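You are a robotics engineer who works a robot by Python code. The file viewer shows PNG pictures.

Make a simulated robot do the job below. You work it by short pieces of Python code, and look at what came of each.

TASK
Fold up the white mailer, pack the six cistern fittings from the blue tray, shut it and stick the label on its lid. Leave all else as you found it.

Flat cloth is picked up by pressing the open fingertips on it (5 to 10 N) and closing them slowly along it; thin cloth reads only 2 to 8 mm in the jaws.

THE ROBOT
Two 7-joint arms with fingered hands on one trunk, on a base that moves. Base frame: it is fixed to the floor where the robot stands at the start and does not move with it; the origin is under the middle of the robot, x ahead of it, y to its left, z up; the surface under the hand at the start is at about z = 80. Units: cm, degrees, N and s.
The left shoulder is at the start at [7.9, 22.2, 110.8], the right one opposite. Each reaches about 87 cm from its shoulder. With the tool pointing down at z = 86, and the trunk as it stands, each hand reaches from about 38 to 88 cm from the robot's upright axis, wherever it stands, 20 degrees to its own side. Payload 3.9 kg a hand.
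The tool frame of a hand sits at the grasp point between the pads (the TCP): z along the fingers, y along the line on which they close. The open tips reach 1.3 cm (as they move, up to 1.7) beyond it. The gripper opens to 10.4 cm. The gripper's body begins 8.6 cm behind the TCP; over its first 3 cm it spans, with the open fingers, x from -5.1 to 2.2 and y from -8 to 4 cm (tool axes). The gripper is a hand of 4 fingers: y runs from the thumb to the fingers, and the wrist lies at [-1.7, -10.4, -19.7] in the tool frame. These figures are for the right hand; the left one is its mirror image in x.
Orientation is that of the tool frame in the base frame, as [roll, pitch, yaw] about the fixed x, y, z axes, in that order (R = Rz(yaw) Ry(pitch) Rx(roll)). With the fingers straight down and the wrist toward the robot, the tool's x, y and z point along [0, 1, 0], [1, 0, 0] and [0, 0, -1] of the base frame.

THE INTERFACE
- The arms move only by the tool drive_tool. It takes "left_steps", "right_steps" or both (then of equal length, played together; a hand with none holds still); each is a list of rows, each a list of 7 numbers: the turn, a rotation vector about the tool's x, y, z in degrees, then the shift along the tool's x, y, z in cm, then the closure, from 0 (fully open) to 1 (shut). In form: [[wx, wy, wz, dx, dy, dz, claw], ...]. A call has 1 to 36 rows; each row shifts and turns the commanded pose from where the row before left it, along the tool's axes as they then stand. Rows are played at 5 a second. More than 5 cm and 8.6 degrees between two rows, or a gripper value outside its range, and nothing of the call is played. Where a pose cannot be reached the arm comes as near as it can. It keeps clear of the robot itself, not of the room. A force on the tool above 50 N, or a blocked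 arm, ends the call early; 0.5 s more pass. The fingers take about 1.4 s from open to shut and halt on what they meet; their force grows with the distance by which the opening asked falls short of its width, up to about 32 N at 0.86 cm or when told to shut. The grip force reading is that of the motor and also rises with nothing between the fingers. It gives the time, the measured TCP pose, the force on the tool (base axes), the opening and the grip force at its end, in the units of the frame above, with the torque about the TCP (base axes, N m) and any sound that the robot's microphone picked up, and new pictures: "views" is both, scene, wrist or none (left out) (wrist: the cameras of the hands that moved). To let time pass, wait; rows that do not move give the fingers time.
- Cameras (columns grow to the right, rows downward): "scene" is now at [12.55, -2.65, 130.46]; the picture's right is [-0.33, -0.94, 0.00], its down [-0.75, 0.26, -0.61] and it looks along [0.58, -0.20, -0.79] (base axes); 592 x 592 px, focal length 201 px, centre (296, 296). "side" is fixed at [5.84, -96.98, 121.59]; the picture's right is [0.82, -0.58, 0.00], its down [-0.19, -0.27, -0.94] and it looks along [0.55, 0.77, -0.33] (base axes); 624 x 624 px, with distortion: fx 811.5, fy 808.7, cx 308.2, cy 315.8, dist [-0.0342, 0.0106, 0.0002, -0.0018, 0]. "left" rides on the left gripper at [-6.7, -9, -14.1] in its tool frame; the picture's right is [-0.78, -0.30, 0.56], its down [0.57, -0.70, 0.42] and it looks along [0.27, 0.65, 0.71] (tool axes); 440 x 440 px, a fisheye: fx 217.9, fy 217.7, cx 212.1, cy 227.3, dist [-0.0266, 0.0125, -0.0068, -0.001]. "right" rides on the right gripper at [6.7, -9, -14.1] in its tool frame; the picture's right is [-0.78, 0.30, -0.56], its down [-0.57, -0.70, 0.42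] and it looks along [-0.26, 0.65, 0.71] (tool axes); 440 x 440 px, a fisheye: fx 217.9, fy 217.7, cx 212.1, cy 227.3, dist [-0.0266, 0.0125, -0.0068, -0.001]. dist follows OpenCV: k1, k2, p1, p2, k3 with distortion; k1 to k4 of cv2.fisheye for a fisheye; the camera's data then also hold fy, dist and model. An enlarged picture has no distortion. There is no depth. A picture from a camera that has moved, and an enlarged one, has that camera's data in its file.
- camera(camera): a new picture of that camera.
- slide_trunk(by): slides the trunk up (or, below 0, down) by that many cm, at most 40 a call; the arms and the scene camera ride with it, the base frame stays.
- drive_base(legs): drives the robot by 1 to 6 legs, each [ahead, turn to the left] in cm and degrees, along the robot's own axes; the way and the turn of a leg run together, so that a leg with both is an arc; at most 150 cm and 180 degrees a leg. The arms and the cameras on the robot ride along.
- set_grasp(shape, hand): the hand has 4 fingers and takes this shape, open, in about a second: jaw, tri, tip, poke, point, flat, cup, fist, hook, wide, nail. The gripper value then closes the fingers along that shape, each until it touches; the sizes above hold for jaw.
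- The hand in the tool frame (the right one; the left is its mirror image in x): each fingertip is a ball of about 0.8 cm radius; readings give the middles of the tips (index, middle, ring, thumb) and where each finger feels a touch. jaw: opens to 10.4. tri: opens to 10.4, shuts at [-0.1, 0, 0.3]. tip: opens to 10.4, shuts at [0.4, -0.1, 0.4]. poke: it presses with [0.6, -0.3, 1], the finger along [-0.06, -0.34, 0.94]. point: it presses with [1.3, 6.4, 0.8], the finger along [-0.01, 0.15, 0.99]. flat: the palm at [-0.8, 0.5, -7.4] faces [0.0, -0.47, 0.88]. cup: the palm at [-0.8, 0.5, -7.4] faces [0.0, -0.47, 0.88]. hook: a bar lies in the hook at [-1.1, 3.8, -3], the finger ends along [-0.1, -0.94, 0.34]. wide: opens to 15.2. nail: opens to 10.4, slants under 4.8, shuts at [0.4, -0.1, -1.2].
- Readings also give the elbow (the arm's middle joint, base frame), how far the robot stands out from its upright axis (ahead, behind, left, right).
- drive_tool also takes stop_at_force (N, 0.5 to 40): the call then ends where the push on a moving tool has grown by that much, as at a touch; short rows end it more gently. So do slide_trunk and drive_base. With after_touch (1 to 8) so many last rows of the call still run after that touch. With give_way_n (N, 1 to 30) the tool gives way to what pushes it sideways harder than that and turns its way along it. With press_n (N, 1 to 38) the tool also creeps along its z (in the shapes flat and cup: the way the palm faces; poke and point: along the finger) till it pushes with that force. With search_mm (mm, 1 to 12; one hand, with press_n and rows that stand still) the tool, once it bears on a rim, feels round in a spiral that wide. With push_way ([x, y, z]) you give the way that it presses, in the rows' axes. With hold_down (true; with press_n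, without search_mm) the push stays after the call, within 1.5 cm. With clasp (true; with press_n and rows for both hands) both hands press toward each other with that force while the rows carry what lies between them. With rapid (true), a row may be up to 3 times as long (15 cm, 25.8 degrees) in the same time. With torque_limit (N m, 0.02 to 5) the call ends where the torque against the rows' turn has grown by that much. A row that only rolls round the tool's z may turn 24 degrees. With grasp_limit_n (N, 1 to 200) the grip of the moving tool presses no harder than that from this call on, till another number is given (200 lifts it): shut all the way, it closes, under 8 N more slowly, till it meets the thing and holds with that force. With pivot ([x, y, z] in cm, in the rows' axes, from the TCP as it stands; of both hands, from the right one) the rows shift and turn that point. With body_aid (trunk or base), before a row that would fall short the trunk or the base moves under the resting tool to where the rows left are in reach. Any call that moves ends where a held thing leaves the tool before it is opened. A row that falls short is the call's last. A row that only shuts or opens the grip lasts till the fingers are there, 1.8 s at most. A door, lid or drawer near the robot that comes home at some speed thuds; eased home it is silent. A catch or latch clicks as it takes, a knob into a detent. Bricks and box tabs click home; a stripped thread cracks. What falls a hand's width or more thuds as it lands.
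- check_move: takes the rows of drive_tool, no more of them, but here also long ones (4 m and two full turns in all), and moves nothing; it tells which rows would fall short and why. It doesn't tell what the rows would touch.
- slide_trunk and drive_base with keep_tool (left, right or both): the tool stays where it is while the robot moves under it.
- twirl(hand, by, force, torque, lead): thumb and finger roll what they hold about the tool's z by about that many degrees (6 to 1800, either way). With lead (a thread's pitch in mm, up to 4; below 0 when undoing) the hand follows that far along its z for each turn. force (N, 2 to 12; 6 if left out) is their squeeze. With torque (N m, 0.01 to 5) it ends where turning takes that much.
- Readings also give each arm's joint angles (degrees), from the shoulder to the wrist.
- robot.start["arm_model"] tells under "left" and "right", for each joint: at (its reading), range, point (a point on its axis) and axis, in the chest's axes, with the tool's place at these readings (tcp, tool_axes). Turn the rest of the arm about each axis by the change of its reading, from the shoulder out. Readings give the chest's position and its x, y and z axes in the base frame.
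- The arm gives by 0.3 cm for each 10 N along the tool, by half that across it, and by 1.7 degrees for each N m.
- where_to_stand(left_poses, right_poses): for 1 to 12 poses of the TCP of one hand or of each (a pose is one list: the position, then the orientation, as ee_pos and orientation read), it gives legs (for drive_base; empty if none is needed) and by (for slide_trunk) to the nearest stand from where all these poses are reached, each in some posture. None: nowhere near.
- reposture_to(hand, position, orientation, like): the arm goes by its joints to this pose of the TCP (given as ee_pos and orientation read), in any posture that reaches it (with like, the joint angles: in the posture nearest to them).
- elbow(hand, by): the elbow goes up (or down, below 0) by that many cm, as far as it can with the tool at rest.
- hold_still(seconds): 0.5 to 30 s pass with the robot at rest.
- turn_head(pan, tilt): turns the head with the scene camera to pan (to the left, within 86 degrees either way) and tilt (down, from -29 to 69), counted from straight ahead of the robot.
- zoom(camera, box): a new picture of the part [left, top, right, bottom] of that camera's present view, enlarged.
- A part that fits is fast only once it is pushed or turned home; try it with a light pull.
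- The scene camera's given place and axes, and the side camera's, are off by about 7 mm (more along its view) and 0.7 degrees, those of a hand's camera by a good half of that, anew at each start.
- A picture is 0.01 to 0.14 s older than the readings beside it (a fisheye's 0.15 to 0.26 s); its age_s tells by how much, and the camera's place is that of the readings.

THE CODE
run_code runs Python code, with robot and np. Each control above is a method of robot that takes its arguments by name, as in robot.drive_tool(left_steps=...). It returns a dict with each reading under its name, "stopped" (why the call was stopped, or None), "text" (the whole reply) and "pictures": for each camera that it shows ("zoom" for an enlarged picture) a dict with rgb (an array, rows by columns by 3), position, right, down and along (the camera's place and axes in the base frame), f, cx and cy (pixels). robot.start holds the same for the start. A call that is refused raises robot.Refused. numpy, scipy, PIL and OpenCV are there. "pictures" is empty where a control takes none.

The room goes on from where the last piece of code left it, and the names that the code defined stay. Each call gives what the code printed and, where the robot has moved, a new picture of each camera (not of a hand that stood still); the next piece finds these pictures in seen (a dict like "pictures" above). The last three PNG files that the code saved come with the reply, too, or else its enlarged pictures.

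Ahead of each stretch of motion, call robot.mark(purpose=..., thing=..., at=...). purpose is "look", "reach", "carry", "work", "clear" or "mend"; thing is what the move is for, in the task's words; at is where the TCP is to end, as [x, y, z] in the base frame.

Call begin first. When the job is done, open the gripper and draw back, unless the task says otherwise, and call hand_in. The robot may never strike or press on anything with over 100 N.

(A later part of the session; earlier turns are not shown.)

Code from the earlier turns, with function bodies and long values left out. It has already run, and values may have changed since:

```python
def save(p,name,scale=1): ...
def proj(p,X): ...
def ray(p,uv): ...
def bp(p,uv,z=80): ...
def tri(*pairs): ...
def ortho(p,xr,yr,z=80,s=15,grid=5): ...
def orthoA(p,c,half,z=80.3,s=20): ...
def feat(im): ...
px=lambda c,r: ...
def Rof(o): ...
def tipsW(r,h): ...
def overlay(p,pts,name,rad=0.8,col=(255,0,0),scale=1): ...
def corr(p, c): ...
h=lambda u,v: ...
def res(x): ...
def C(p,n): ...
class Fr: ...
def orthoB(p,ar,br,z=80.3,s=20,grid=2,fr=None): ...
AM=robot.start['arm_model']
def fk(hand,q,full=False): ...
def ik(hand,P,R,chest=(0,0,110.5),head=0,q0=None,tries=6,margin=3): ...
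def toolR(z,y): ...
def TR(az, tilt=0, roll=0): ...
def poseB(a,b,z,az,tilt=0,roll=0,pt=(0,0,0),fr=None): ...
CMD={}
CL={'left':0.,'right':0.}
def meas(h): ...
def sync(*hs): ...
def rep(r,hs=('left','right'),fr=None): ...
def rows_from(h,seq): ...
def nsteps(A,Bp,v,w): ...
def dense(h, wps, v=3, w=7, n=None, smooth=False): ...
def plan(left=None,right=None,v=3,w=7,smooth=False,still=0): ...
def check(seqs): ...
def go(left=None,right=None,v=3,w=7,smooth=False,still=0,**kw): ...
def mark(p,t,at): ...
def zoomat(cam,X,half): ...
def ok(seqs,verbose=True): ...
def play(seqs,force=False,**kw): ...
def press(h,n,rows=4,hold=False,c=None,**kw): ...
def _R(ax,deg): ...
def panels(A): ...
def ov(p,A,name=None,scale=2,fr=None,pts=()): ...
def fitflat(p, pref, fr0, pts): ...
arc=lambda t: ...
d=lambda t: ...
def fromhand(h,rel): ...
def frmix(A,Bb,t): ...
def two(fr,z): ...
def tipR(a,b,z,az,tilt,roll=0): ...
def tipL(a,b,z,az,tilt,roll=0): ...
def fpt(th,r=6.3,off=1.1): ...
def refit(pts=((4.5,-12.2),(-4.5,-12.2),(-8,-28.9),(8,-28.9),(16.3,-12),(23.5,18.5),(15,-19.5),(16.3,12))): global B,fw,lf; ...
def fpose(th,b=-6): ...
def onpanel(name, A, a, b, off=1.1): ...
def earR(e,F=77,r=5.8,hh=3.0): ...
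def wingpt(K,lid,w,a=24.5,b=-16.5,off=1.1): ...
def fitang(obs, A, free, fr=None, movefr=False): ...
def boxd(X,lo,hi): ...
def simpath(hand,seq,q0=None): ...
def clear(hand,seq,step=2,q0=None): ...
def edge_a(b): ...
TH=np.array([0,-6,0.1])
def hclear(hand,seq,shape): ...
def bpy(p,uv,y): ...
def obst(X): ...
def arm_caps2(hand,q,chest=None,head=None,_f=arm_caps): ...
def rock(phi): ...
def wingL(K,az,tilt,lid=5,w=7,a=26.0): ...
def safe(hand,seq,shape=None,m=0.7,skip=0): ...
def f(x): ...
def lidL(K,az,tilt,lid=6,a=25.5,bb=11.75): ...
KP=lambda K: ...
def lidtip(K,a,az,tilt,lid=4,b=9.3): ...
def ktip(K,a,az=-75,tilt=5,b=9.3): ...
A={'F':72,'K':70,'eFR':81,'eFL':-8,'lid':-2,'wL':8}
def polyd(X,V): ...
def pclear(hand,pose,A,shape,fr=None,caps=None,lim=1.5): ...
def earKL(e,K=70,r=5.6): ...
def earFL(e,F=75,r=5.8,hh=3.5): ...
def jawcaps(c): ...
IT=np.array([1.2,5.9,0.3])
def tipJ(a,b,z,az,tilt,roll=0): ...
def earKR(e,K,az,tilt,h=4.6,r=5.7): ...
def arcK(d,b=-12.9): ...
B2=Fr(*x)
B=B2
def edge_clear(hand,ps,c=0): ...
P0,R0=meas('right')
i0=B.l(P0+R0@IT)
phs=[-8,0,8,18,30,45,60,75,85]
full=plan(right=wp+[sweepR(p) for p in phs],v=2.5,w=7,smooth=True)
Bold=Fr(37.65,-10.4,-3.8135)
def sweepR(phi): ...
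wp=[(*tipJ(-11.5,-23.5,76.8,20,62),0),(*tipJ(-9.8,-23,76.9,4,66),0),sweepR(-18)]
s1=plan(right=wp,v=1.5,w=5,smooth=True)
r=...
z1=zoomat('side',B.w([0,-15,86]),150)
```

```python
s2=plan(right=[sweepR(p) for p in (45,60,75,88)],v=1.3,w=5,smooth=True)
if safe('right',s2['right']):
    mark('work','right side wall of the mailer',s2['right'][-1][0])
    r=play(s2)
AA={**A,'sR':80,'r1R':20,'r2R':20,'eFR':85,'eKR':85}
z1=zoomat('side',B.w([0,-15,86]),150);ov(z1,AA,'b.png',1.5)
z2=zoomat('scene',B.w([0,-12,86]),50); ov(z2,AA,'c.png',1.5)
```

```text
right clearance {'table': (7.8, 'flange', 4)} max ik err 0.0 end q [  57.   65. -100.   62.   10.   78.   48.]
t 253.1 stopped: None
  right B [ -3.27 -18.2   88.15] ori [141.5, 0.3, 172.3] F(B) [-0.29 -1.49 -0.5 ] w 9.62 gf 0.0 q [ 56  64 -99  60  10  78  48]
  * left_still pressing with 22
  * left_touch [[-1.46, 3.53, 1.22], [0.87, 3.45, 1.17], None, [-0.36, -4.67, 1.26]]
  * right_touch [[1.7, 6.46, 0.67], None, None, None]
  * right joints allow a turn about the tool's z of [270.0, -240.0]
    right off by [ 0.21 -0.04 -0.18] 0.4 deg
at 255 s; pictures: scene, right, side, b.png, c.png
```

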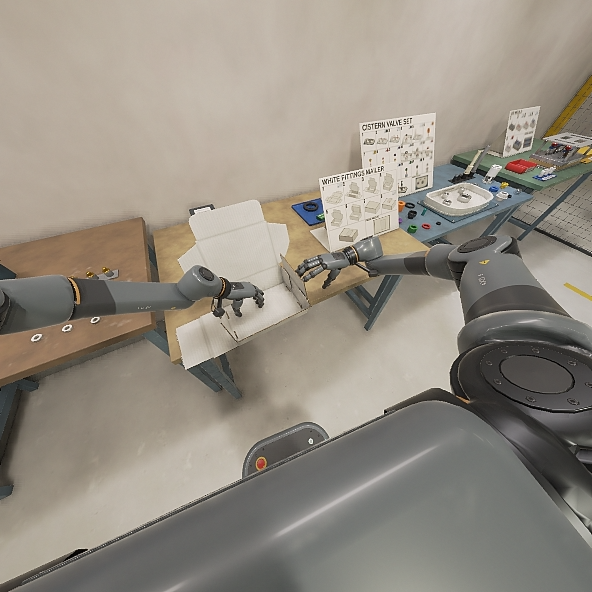

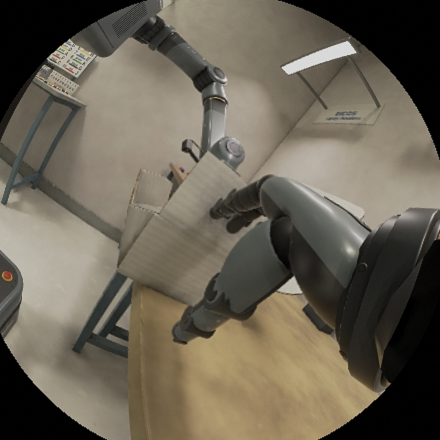

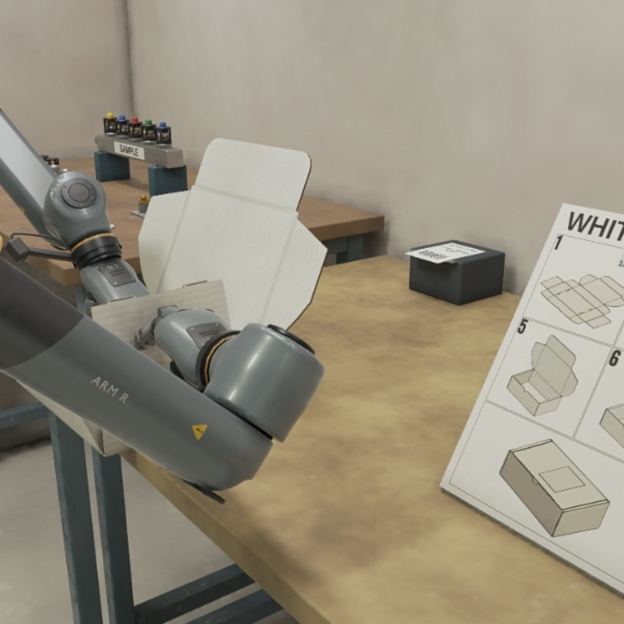

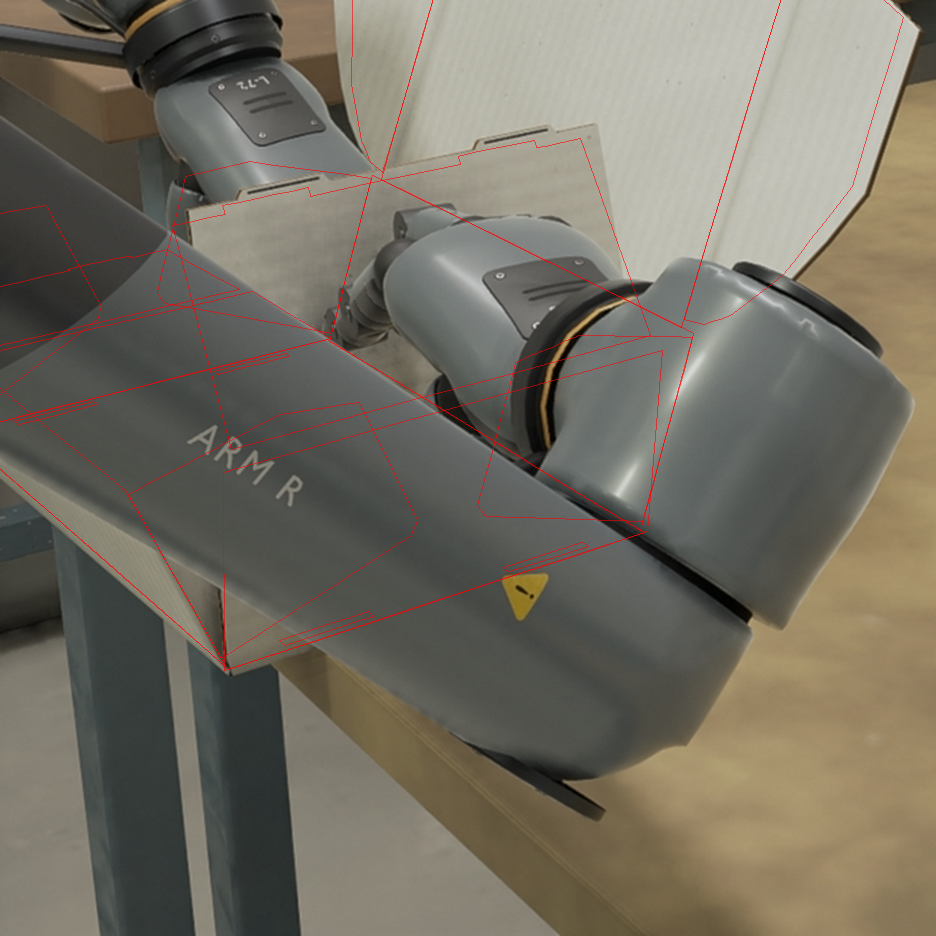

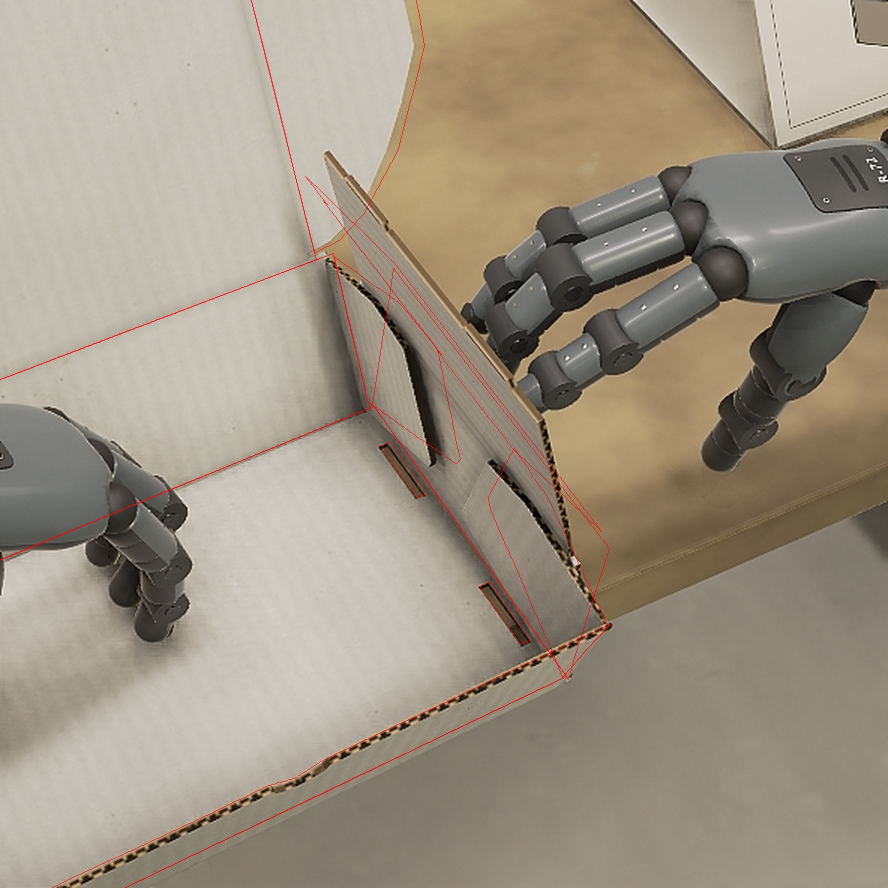

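```python
IT=np.array([1.2,5.8,0.35])
def rollR(th,d,s=90,c=0):
    AA={'sR':s,'r1R':th/2,'r2R':th/2}
    p=onpanel('inR',AA,-2.4,-21.35-d,1.0)
    return (*tipJ(*p,np.interp(th,[15,50],[86,90]),np.interp(th,[15,45,90,135],[38,32,15,3])),c)
ths=[(19,4.8),(26,6.2),(40,6.3),(55,6.1),(70,5.9),(90,5.7)]
for th,d in ths:
    ps=rollR(th,d);print(th,B.l(ps[0]+ps[1]@IT).round(1),B.l(ps[0]+ps[1]@TH).round(1),pclear('right',ps,{**A,'sR':90,'r1R':th/2,'r2R':th/2,'eFR':95,'eKR':95},'jaw'))
s2=plan(right=[rollR(*x) for x in ths],v=1.0,w=4,smooth=True)
if safe('right',s2['right']) and ok(s2):
    mark('work','inner panel of the right side wall',s2['right'][-1][0])
    r=play(s2)
AA={**A,'sR':90,'r1R':45,'r2R':45,'eFR':95,'eKR':95}
z2=zoomat('scene',B.w([0,-12,86]),50); ov(z2,AA,'c.png',1.5)
z1=zoomat('side',B.w([0,-15,86]),150);ov(z1,AA,'b.png',1.5)
```

```text
19 [ -2.4 -12.1  93.7] [ -1.8 -21.7  86.7] {'inR': (-0.1, 0, 0)}
26 [ -2.4 -10.8  94.8] [ -1.7 -20.6  88.1] {'inR': (-0.1, 0, 0)}
40 [-2.4 -9.3 94.2] [ -1.4 -19.3  88. ] {'inR': (-0.1, 10, 0)}
55 [-2.4 -8.1 93. ] [ -1.2 -18.6  87.7] {'inR': (-0.1, 10, 0)}
70 [-2.4 -7.2 91.6] [ -1.2 -18.2  87.3] {'inR': (-0.1, 10, 0)}
90 [-2.4 -6.6 89.6] [ -1.2 -18.1  86.8] {'inR': (-0.0, 10, 0)}
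right clearance {} max ik err 0.0 end q [  73.   61. -108.   68.  -11.   65.   61.]
check: every row is in reach
right 
t 259.6 stopped: None
  right B [ -0.92 -12.32  88.66] ori [164.0, 0.5, -176.5] F(B) [-0.8  -1.66  9.  ] w 9.69 gf 0.1 q [  72   61 -106   67  -11   66   61]
  * left_still pressing with 22
  * left_touch [[-1.46, 3.55, 1.25], [0.89, 3.48, 1.24], None, [-0.22, -4.63, 1.21]]
  * right_touch [[1.16, 5.88, 1.0], [-0.82, 6.91, 1.11], None, None]
  * right joints allow a turn about the tool's z of [260.0, -260.0]
    right off by [0.28 0.01 0.21] 1.1 deg
at 261 s; pictures: scene, right, side, c.png, b.png
```

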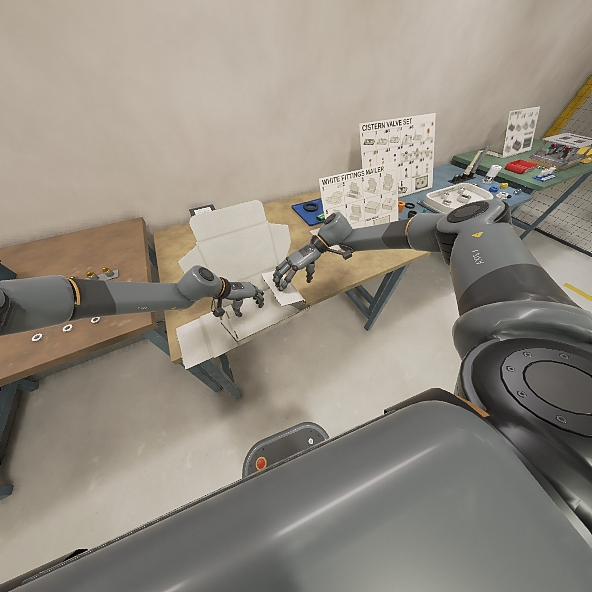

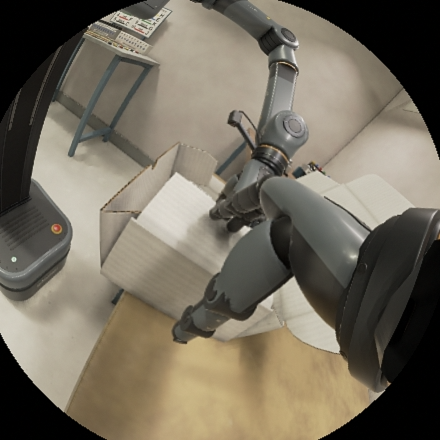

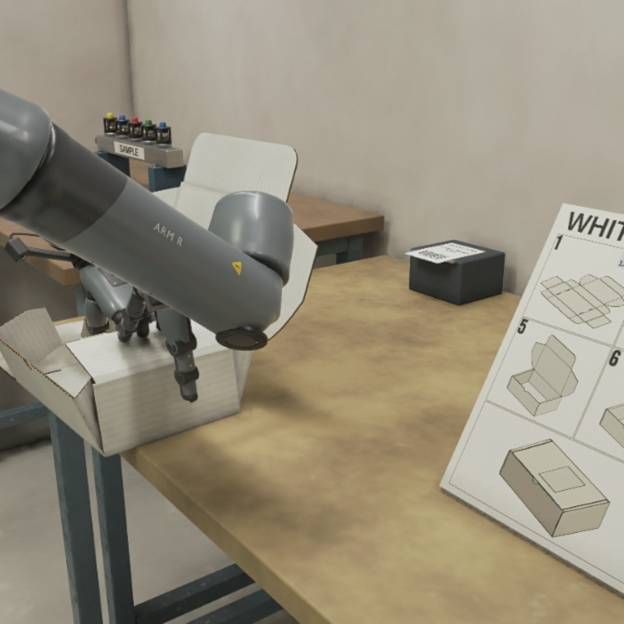

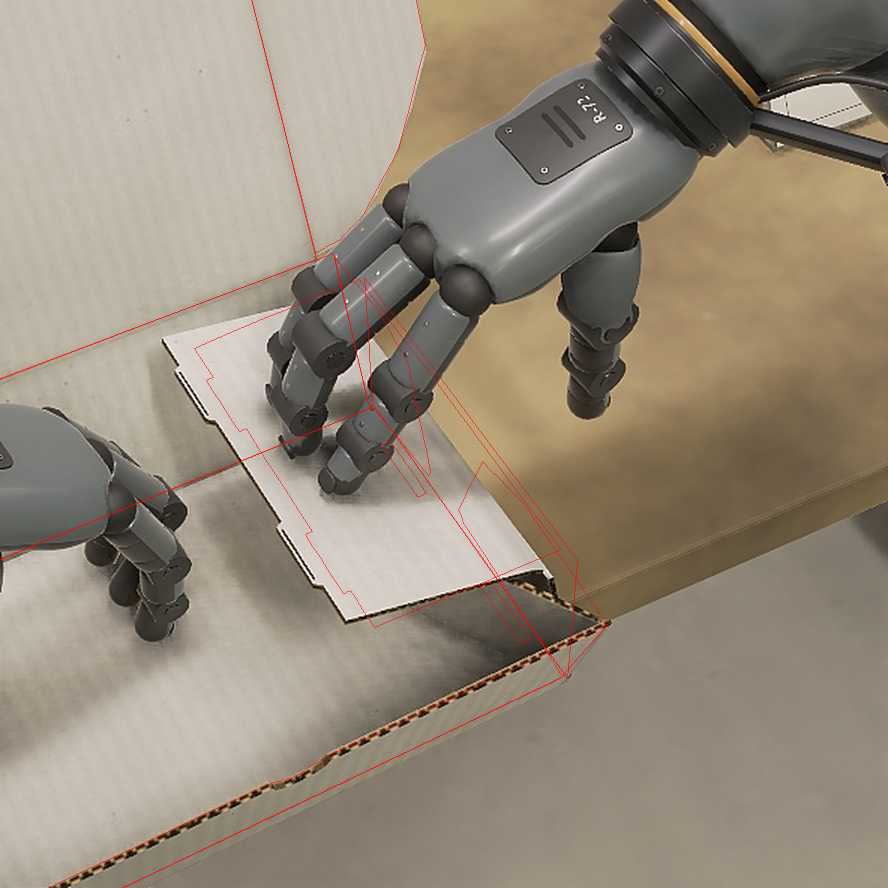

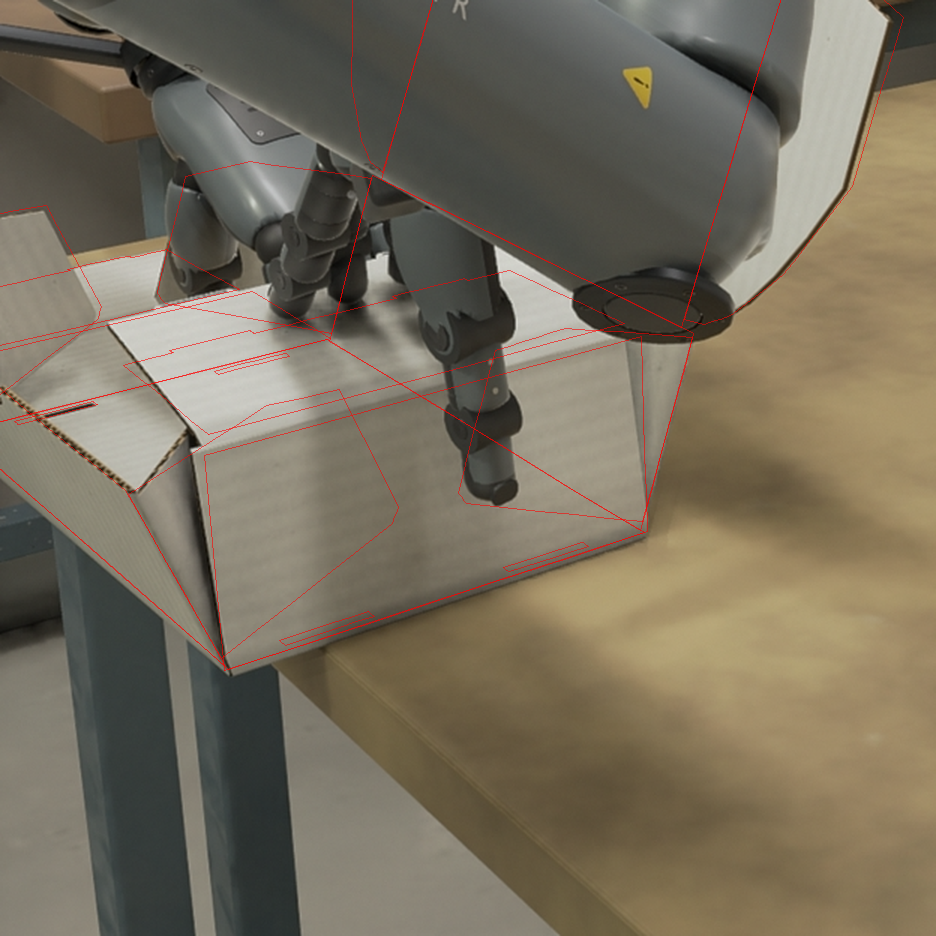

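```python
A.update(sR=97,r1R=35,r2R=42,eFR=106,eKR=106)
zs=zoomat('scene',B.w([0,13,86]),45);save(zs,'a.png',1.5)
zd=zoomat('side',B.w([-3,13,86]),70);ov(zd,A,'b.png',1.5)
pl=C(robot.camera(camera='left')['pictures']['left'],'left');ov(pl,A,'c.png',2)
ov(zs,A,'a.png',1.5)
print(panels(A)[0]['eFL'].round(2),panels(A)[0]['eKL'].round(2))
```

```text
[[ -8.53  12.55  80.58]
 [ -1.61  13.99  83.23]
 [ -1.34  14.08  83.76]
 [ -3.24  14.08  88.71]
 [ -6.    13.59  88.94]
 [-11.14  12.55  87.39]] [[ 8.52 12.55 80.58]
 [ 1.67 14.5  83.07]
 [ 1.4  14.62 83.6 ]
 [ 3.21 14.62 88.58]
 [ 5.93 13.96 88.86]
 [11.02 12.55 87.44]]
at 265 s; pictures: b.png, c.png, a.png
```

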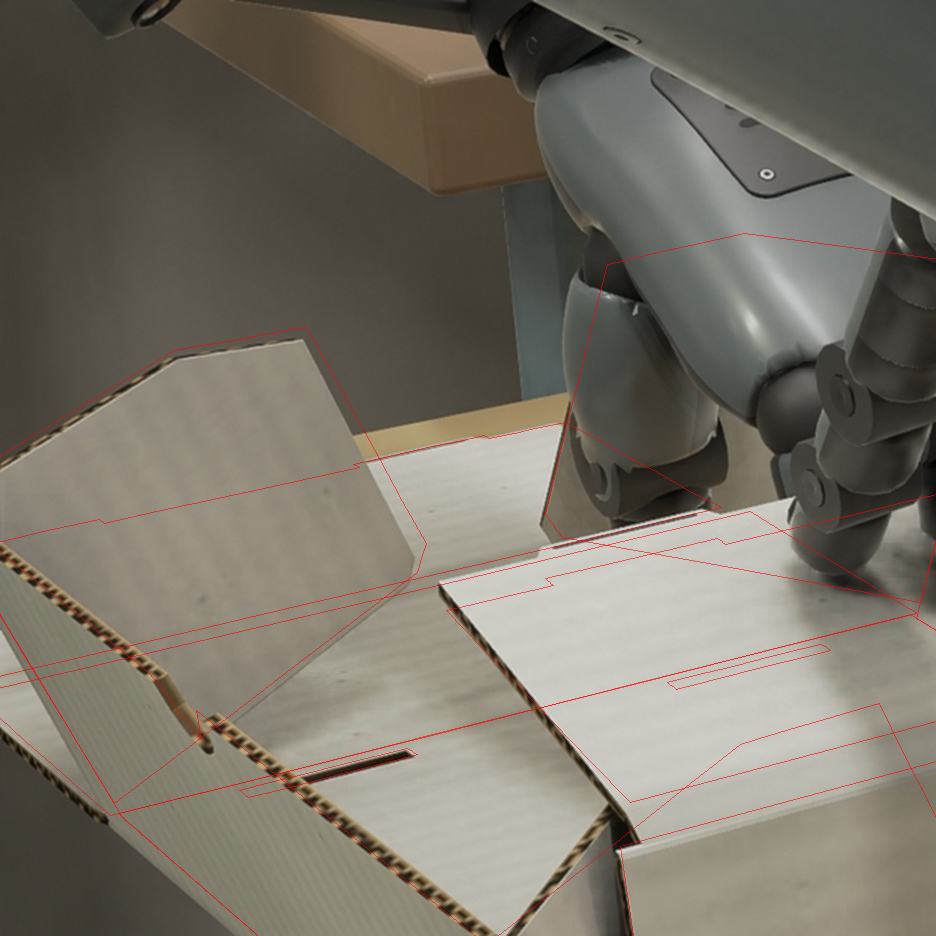

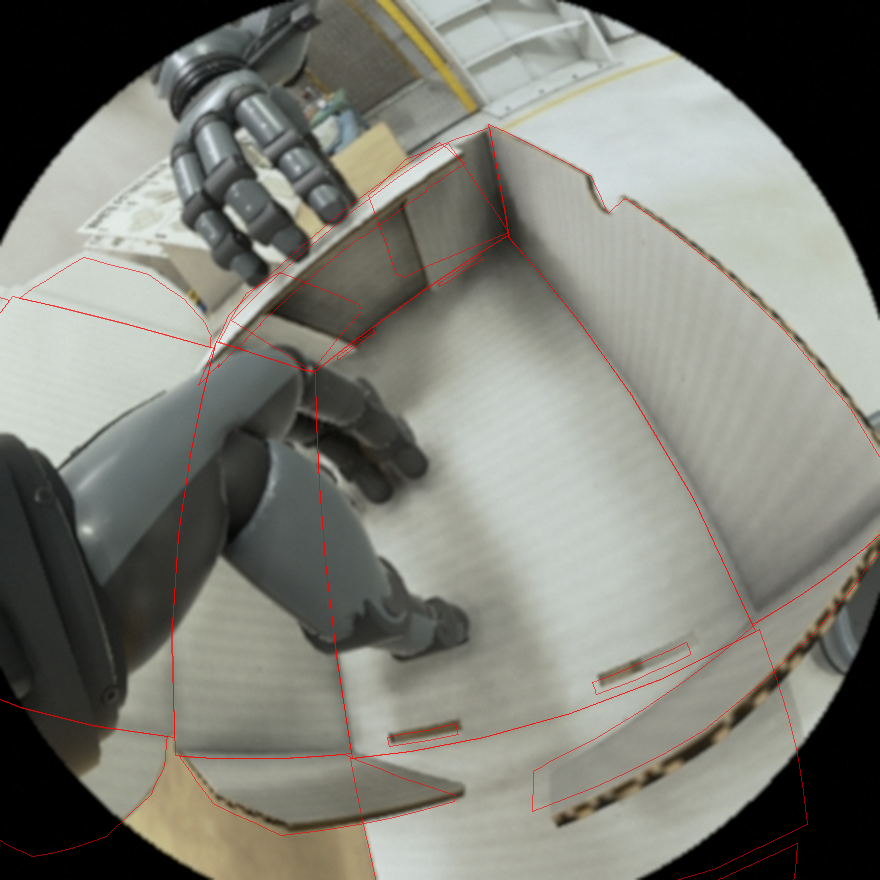

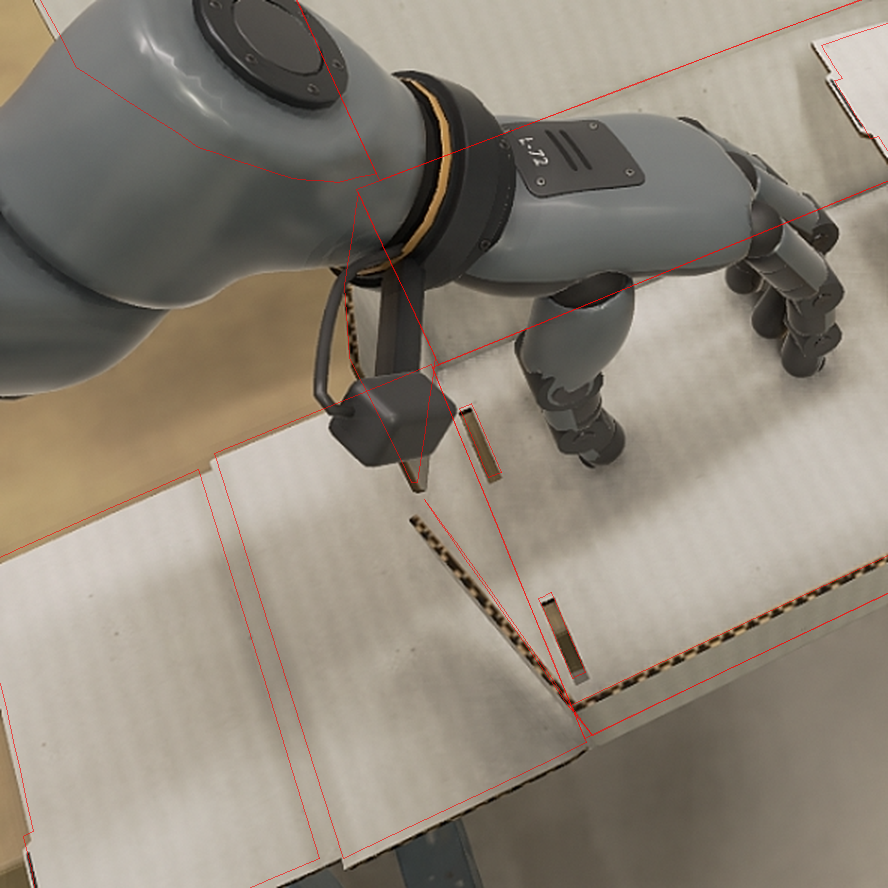

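```python
A.update(F=68.5,eFL=77,eKL=76)
over=poseB(0,13.35,90.7,-4.8,0)
mark('reach','left ears of the mailer, to hold its walls upright',over[0])
r=robot.drive_tool(left_steps=[[0,0,0,0,0,-d,0.45] for d in (0.3,0.35,0.45,0.7)]);rep(r);sync('left');CL['left']=0.45
wp=[(*poseB(2,5.5,88,-72,1),0.45),(*poseB(1,7.5,92,-55,1),0.3),(*poseB(0,12.5,92.3,-18,0),0),(*over,0)]
s1=plan(left=wp,v=2.5,w=6,smooth=True)
print([pclear('left',ps,A,'jaw',caps=jawcaps(ps[2]),lim=1) for ps in s1['left']])
if safe('left',s1['left'],'jaw') and ok(s1):
    r=play(s1)
    print(B.l(tipsW(r,'left')))
zs=zoomat('scene',B.w([0,13,86]),45);ov(zs,A,'a.png',1.5)
zd=zoomat('side',B.w([-1,13,88]),70);ov(zd,A,'b.png',1.5)
pl=C(robot.camera(camera='left')['pictures']['left'],'left');ov(pl,A,'c.png',2)
```

```text
t 266.9 stopped: stopped in row 4 (left hand): the held thing left the tool; the commanded pose is now the measured one
  left B [ 1.9   4.34 81.64] ori [179.5, -0.2, 11.1] F(B) [-0.65 -0.86 -0.8 ] w 5.79 gf 0.1 q [  87   38 -122   80  -13   15  102]
  right B [ -0.84 -12.32  88.94] ori [162.9, 0.6, -176.0] F(B) [-1.04  1.06  5.1 ] w 9.69 gf 0.1 q [  72   62 -105   67  -11   67   60]
  * right_touch [None, [-0.98, 5.98, 1.26], None, None]
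  * left joints allow a turn about the tool's z of [70.0, -190.0]
  * stopped in row 4 (left hand) the held thing left the tool; the commanded pose is now the measured one
[{}, {}, {}, {}, {}, {}, {}, {}, {}, {}, {}, {}, {}, {'eFL': (0.5, 6, 0), 'eKL': (0.4, 10, 0)}]
left clearance {} max ik err 0.0 end q [ 124.   38. -145.  124.   38.  -40.  142.]
left hand clearance {'table': (3.2, 10, 0)}
check: every row is in reach
left 
t 273.1 stopped: None
  left B [-0.23 13.68 90.93] ori [-179.8, 0.1, 88.6] F(B) [ 0.05 -0.9   0.1 ] w 10.36 gf 0.0 q [ 115   46 -136  125   39  -48  132]
  * right_touch [None, [-0.96, 6.26, 1.24], None, None]
  * left joints allow a turn about the tool's z of [360.0, -120.0]
    left off by [-0.23  0.33  0.23] 0.2 deg
[[ 5.43 12.   90.62]
 [ 5.75 14.16 90.5 ]
 [ 6.01 16.62 90.91]
 [-6.2  14.22 90.85]]
at 275 s; pictures: scene, left, side, a.png, b.png, c.png
```

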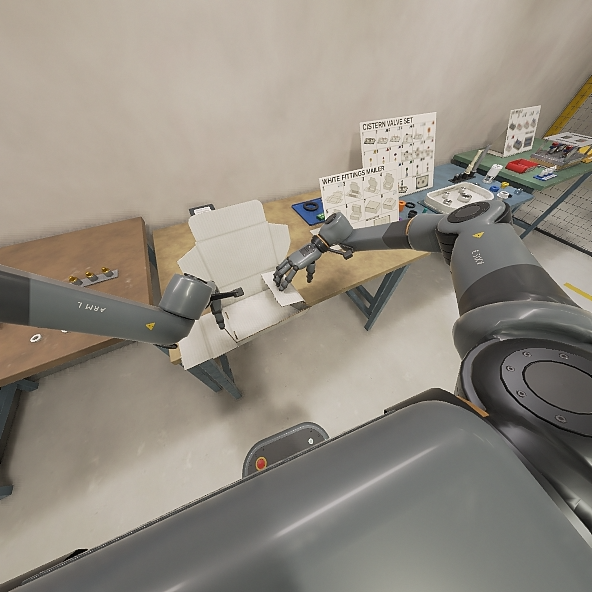

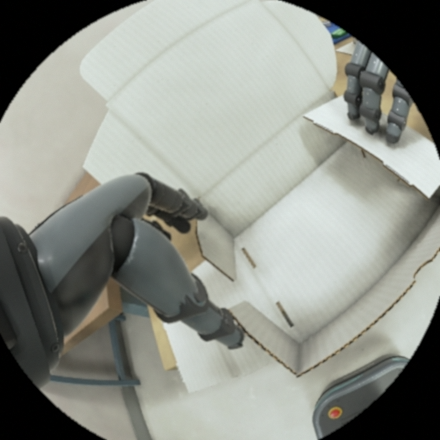

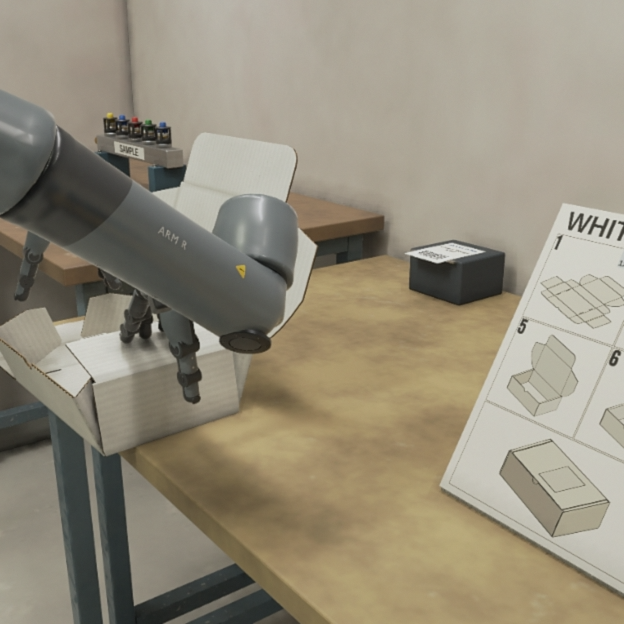

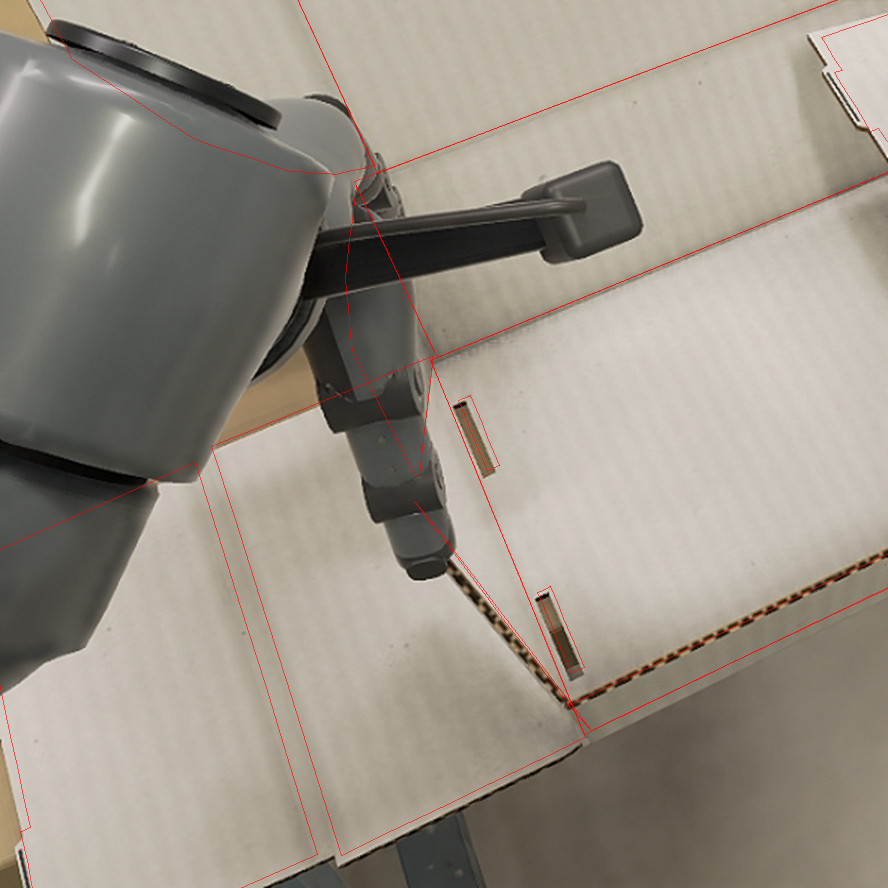

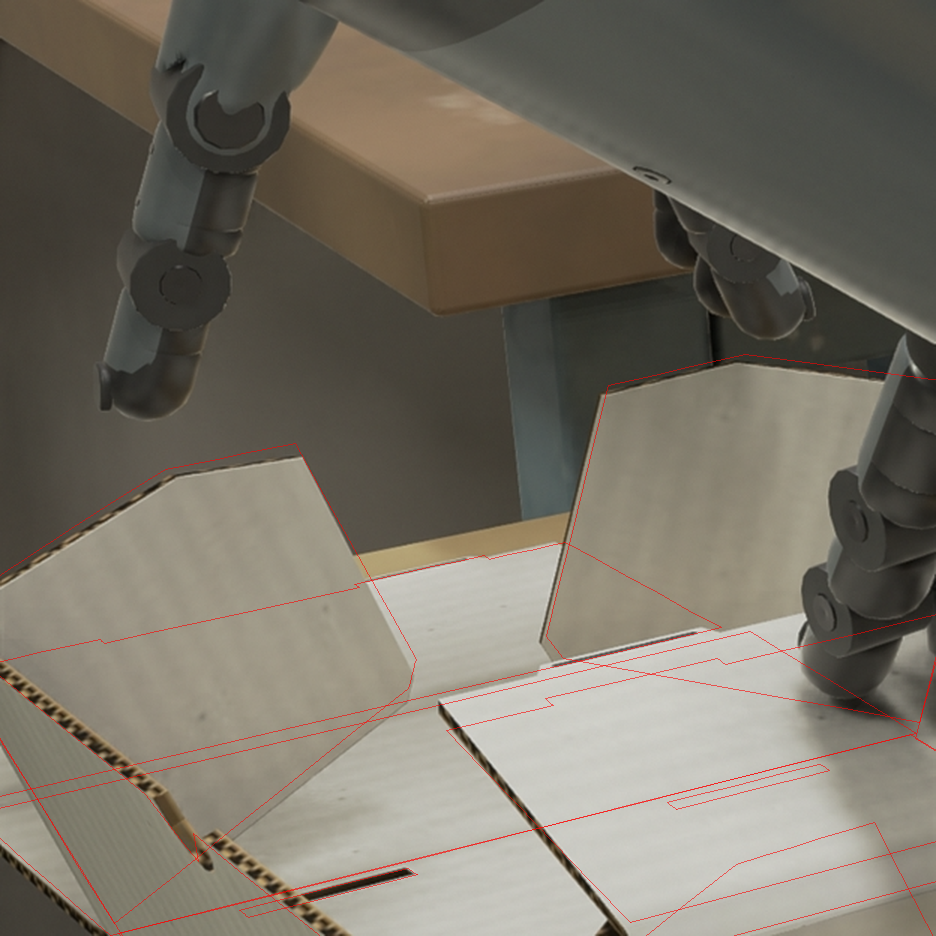

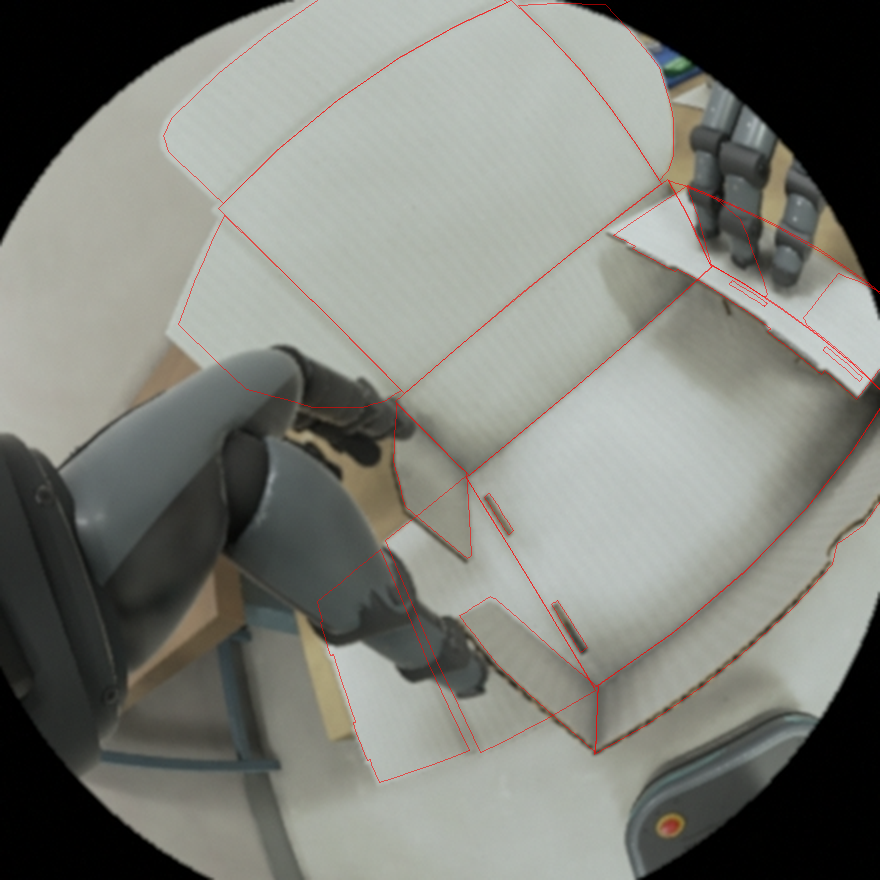

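```python
offL=np.array([-0.23,0.33,0.2])
def eps(z,c): return (*poseB(0.05-offL[0],13.37-offL[1],z-offL[2],-4.8,1.6),c)
mark('work','front and back walls of the mailer',eps(88.6,.6)[0])
seq={'left':[eps(90.4,0),eps(90.0,0),eps(89.75,0.06),eps(89.45,0.18),eps(89.15,0.3),eps(88.85,0.42),eps(88.6,0.52),eps(88.5,0.56),eps(88.5,0.56)]}
r=play(seq);rep(r)
print(B.l(tipsW(r,'left')))
AA={**A,'F':86,'K':86}
zd=zoomat('side',B.w([-1,0,88]),150);ov(zd,AA,'b.png',1.5)
pl=C(robot.camera(camera='left')['pictures']['left'],'left');ov(pl,AA,'c.png',2)
```

```text
t 278.5 stopped: stopped in row 9 (left hand): the held thing left the tool; the commanded pose is now the measured one
  left B [-0.04 13.33 88.42] ori [178.6, 0.0, 88.5] F(B) [-0.9   0.05  1.1 ] w 4.15 gf 0.0 q [ 103   49 -127  123   34  -56  127]
  * left_touch [None, [1.05, 2.75, 1.35], None, None]
  * right_touch [None, [-0.89, 6.45, 1.2], None, None]
  * left joints allow a turn about the tool's z of [360.0, -80.0]
  * stopped in row 9 (left hand) the held thing left the tool; the commanded pose is now the measured one
    left off by [-0.32  0.29  0.12] 0.2 deg
t 278.5 stopped: stopped in row 9 (left hand): the held thing left the tool; the commanded pose is now the measured one
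  left B [-0.04 13.33 88.42] ori [178.6, 0.0, 88.5] F(B) [-0.9   0.05  1.1 ] w 4.15 gf 0.0 q [ 103   49 -127  123   34  -56  127]
  right B [ -0.86 -12.48  88.91] ori [163.6, 0.5, -176.4] F(B) [-0.15 -0.89  1.5 ] w 9.69 gf 0.1 q [  72   62 -106   67  -11   66   60]
  * left_touch [None, [1.05, 2.75, 1.35], None, None]
  * right_touch [None, [-0.89, 6.45, 1.2], None, None]
  * left joints allow a turn about the tool's z of [360.0, -80.0]
  * stopped in row 9 (left hand) the held thing left the tool; the commanded pose is now the measured one
[[ 2.88 12.08 88.09]
 [ 2.93 14.18 88.09]
 [ 3.28 16.26 88.48]
 [-3.11 13.58 88.06]]
at 280 s; pictures: scene, left, side, b.png, c.png
```

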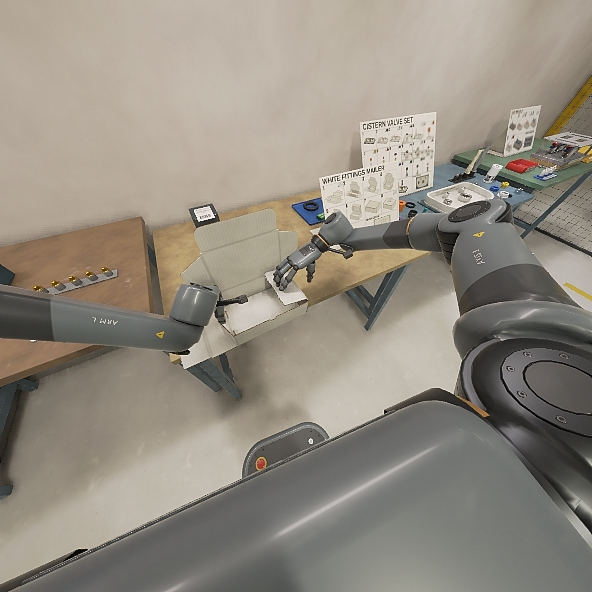

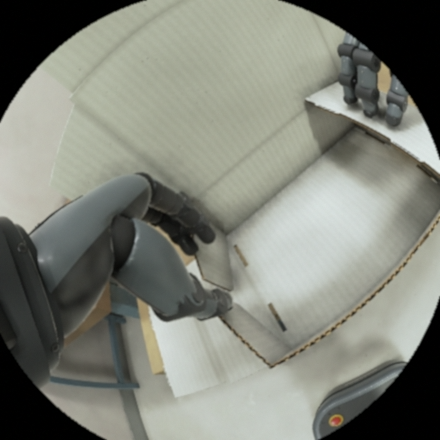

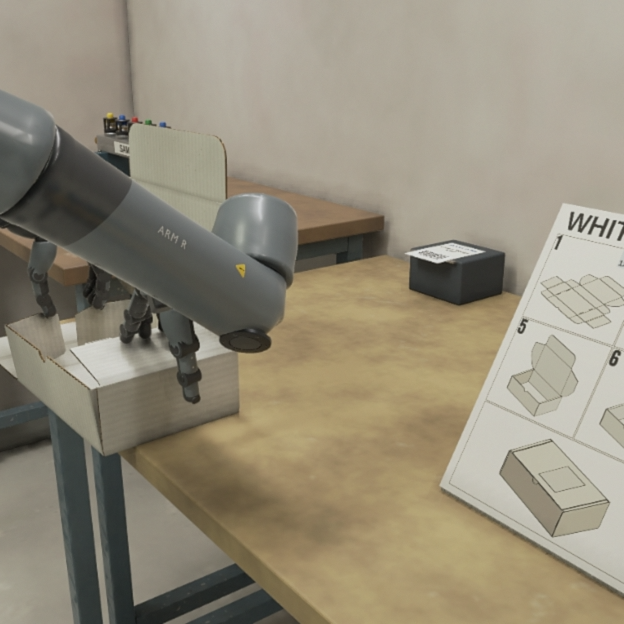

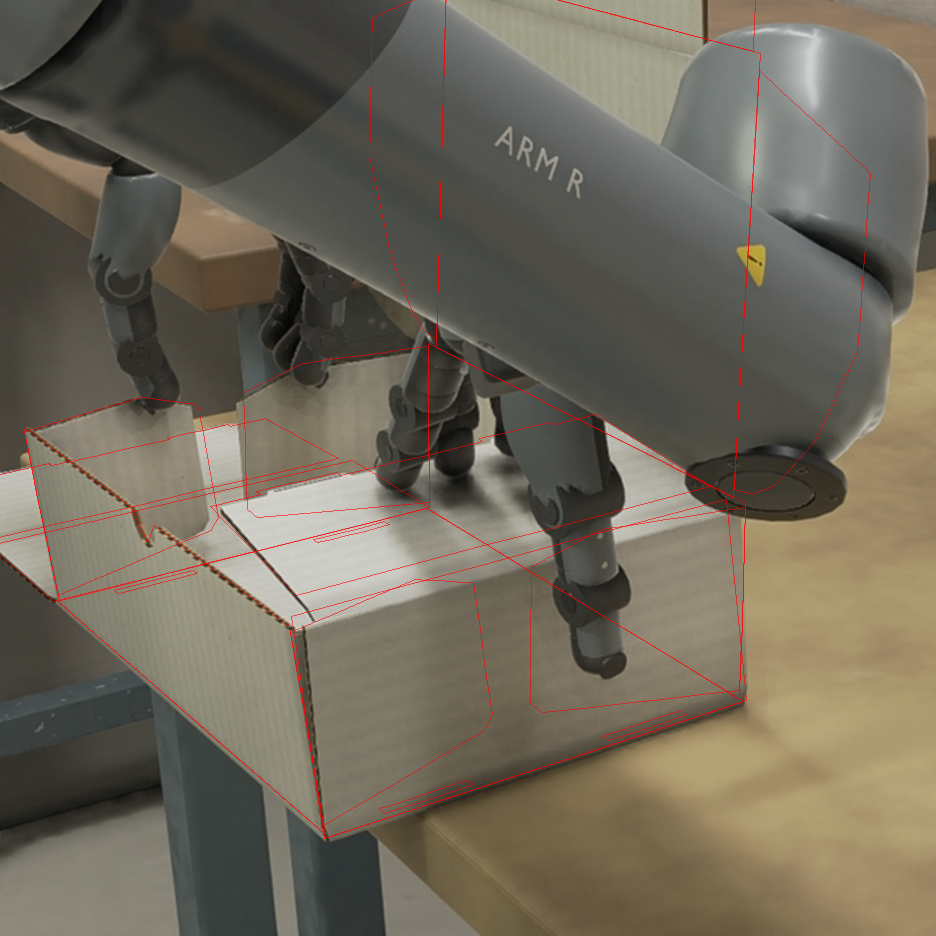

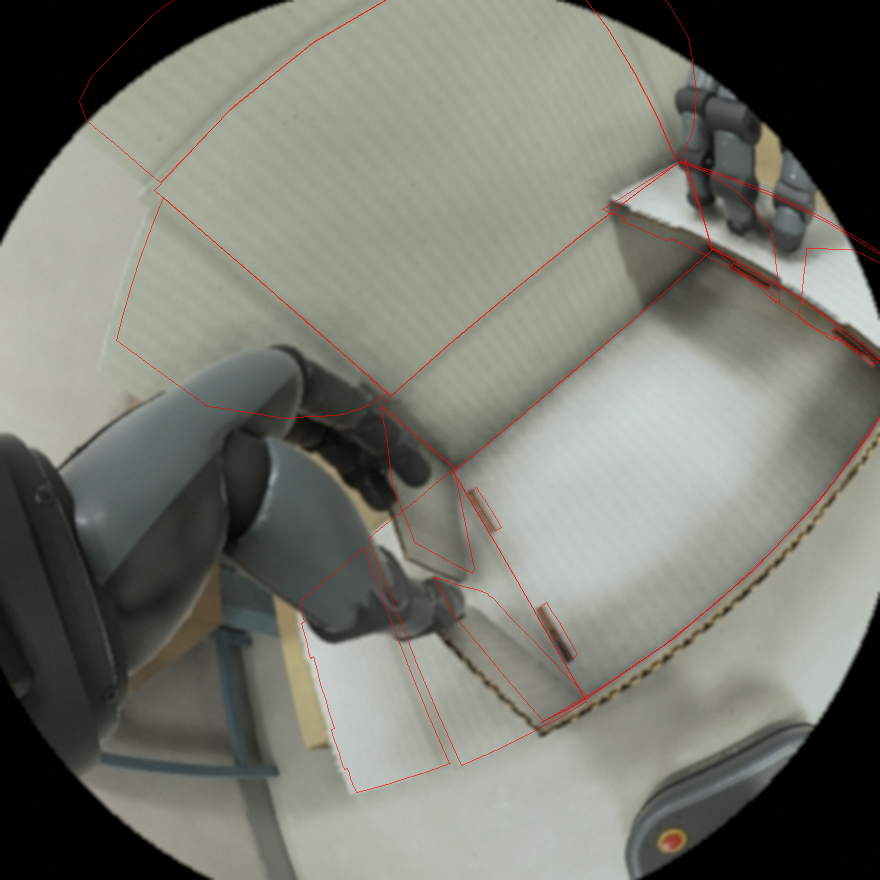

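```python
A.update(F=86,K=89)
ths=[(92,5.8),(105,5.7),(120,5.6),(135,5.4),(145,5.3)]
for th,d in ths:
    ps=rollR(th,d);print(th,B.l(ps[0]).round(1),B.l(ps[0]+ps[1]@IT).round(1),B.l(ps[0]+ps[1]@TH).round(1),pclear('right',ps,{**A,'sR':90,'r1R':th/2,'r2R':th/2,'eFR':95,'eKR':95},'jaw'))
s2=plan(right=[rollR(*x) for x in ths],v=0.8,w=4,smooth=True)
if safe('right',s2['right']) and ok(s2):
    mark('work','inner panel of the right side wall',s2['right'][-1][0])
    r=play(s2,stop_at_force=12);rep(r,('left',))
AA={**A,'sR':90,'r1R':72,'r2R':72,'eFR':92,'eKR':92}
z2=zoomat('scene',B.w([0,-12,86]),50); ov(z2,AA,'a.png',1.5)
zd=zoomat('side',B.w([-1,0,88]),150);ov(zd,AA,'b.png',1.5)
pl=C(robot.camera(camera='left')['pictures']['left'],'left');ov(pl,AA,'c.png',2)
```

```text
92 [ -1.2 -12.2  88.3] [-2.4 -6.5 89.4] [ -1.2 -18.   86.7] {'inR': (-0.0, 10, 0)}
105 [ -1.2 -12.3  87.3] [-2.4 -6.5 88. ] [ -1.2 -18.2  86. ] {'inR': (-0.0, 10, 0)}
120 [ -1.2 -12.7  86.2] [-2.4 -6.9 86.5] [ -1.2 -18.6  85.4] {'inR': (0.0, 10, 0)}
135 [ -1.2 -13.5  85.3] [-2.4 -7.7 85.3] [ -1.2 -19.5  84.9] {'inR': (0.1, 10, 0)}
145 [ -1.2 -14.1  84.6] [-2.4 -8.3 84.6] [ -1.2 -20.1  84.2] {'inR': (0.1, 10, 0)}
right clearance {} max ik err 0.0 end q [  76.   60. -111.   68.  -20.   58.   66.]
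check: every row is in reach
right 
t 284.5 stopped: None
  right B [ -0.83 -14.06  84.94] ori [175.1, 0.5, -176.1] F(B) [0.63 2.17 1.9 ] w 9.69 gf 0.0 q [  74   60 -110   66  -19   60   64]
  * left_touch [None, [1.37, 2.99, 1.45], None, None]
  * right_touch [[1.27, 5.45, 0.7], [-1.08, 5.53, 0.77], None, None]
  * right joints allow a turn about the tool's z of [250.0, -360.0]
    right off by [0.37 0.07 0.32] 2.0 deg
t 284.5 stopped: None
  left B [-0.01 13.37 88.44] ori [178.5, -0.1, 88.8] F(B) [-0.48  0.43  2.  ] w 4.4 gf 0.0 q [ 103   49 -127  123   34  -56  127]
  * left_touch [None, [1.37, 2.99, 1.45], None, None]
  * right_touch [[1.27, 5.45, 0.7], [-1.08, 5.53, 0.77], None, None]
  * right joints allow a turn about the tool's z of [250.0, -360.0]
at 287 s; pictures: scene, right, side, a.png, b.png, c.png
```

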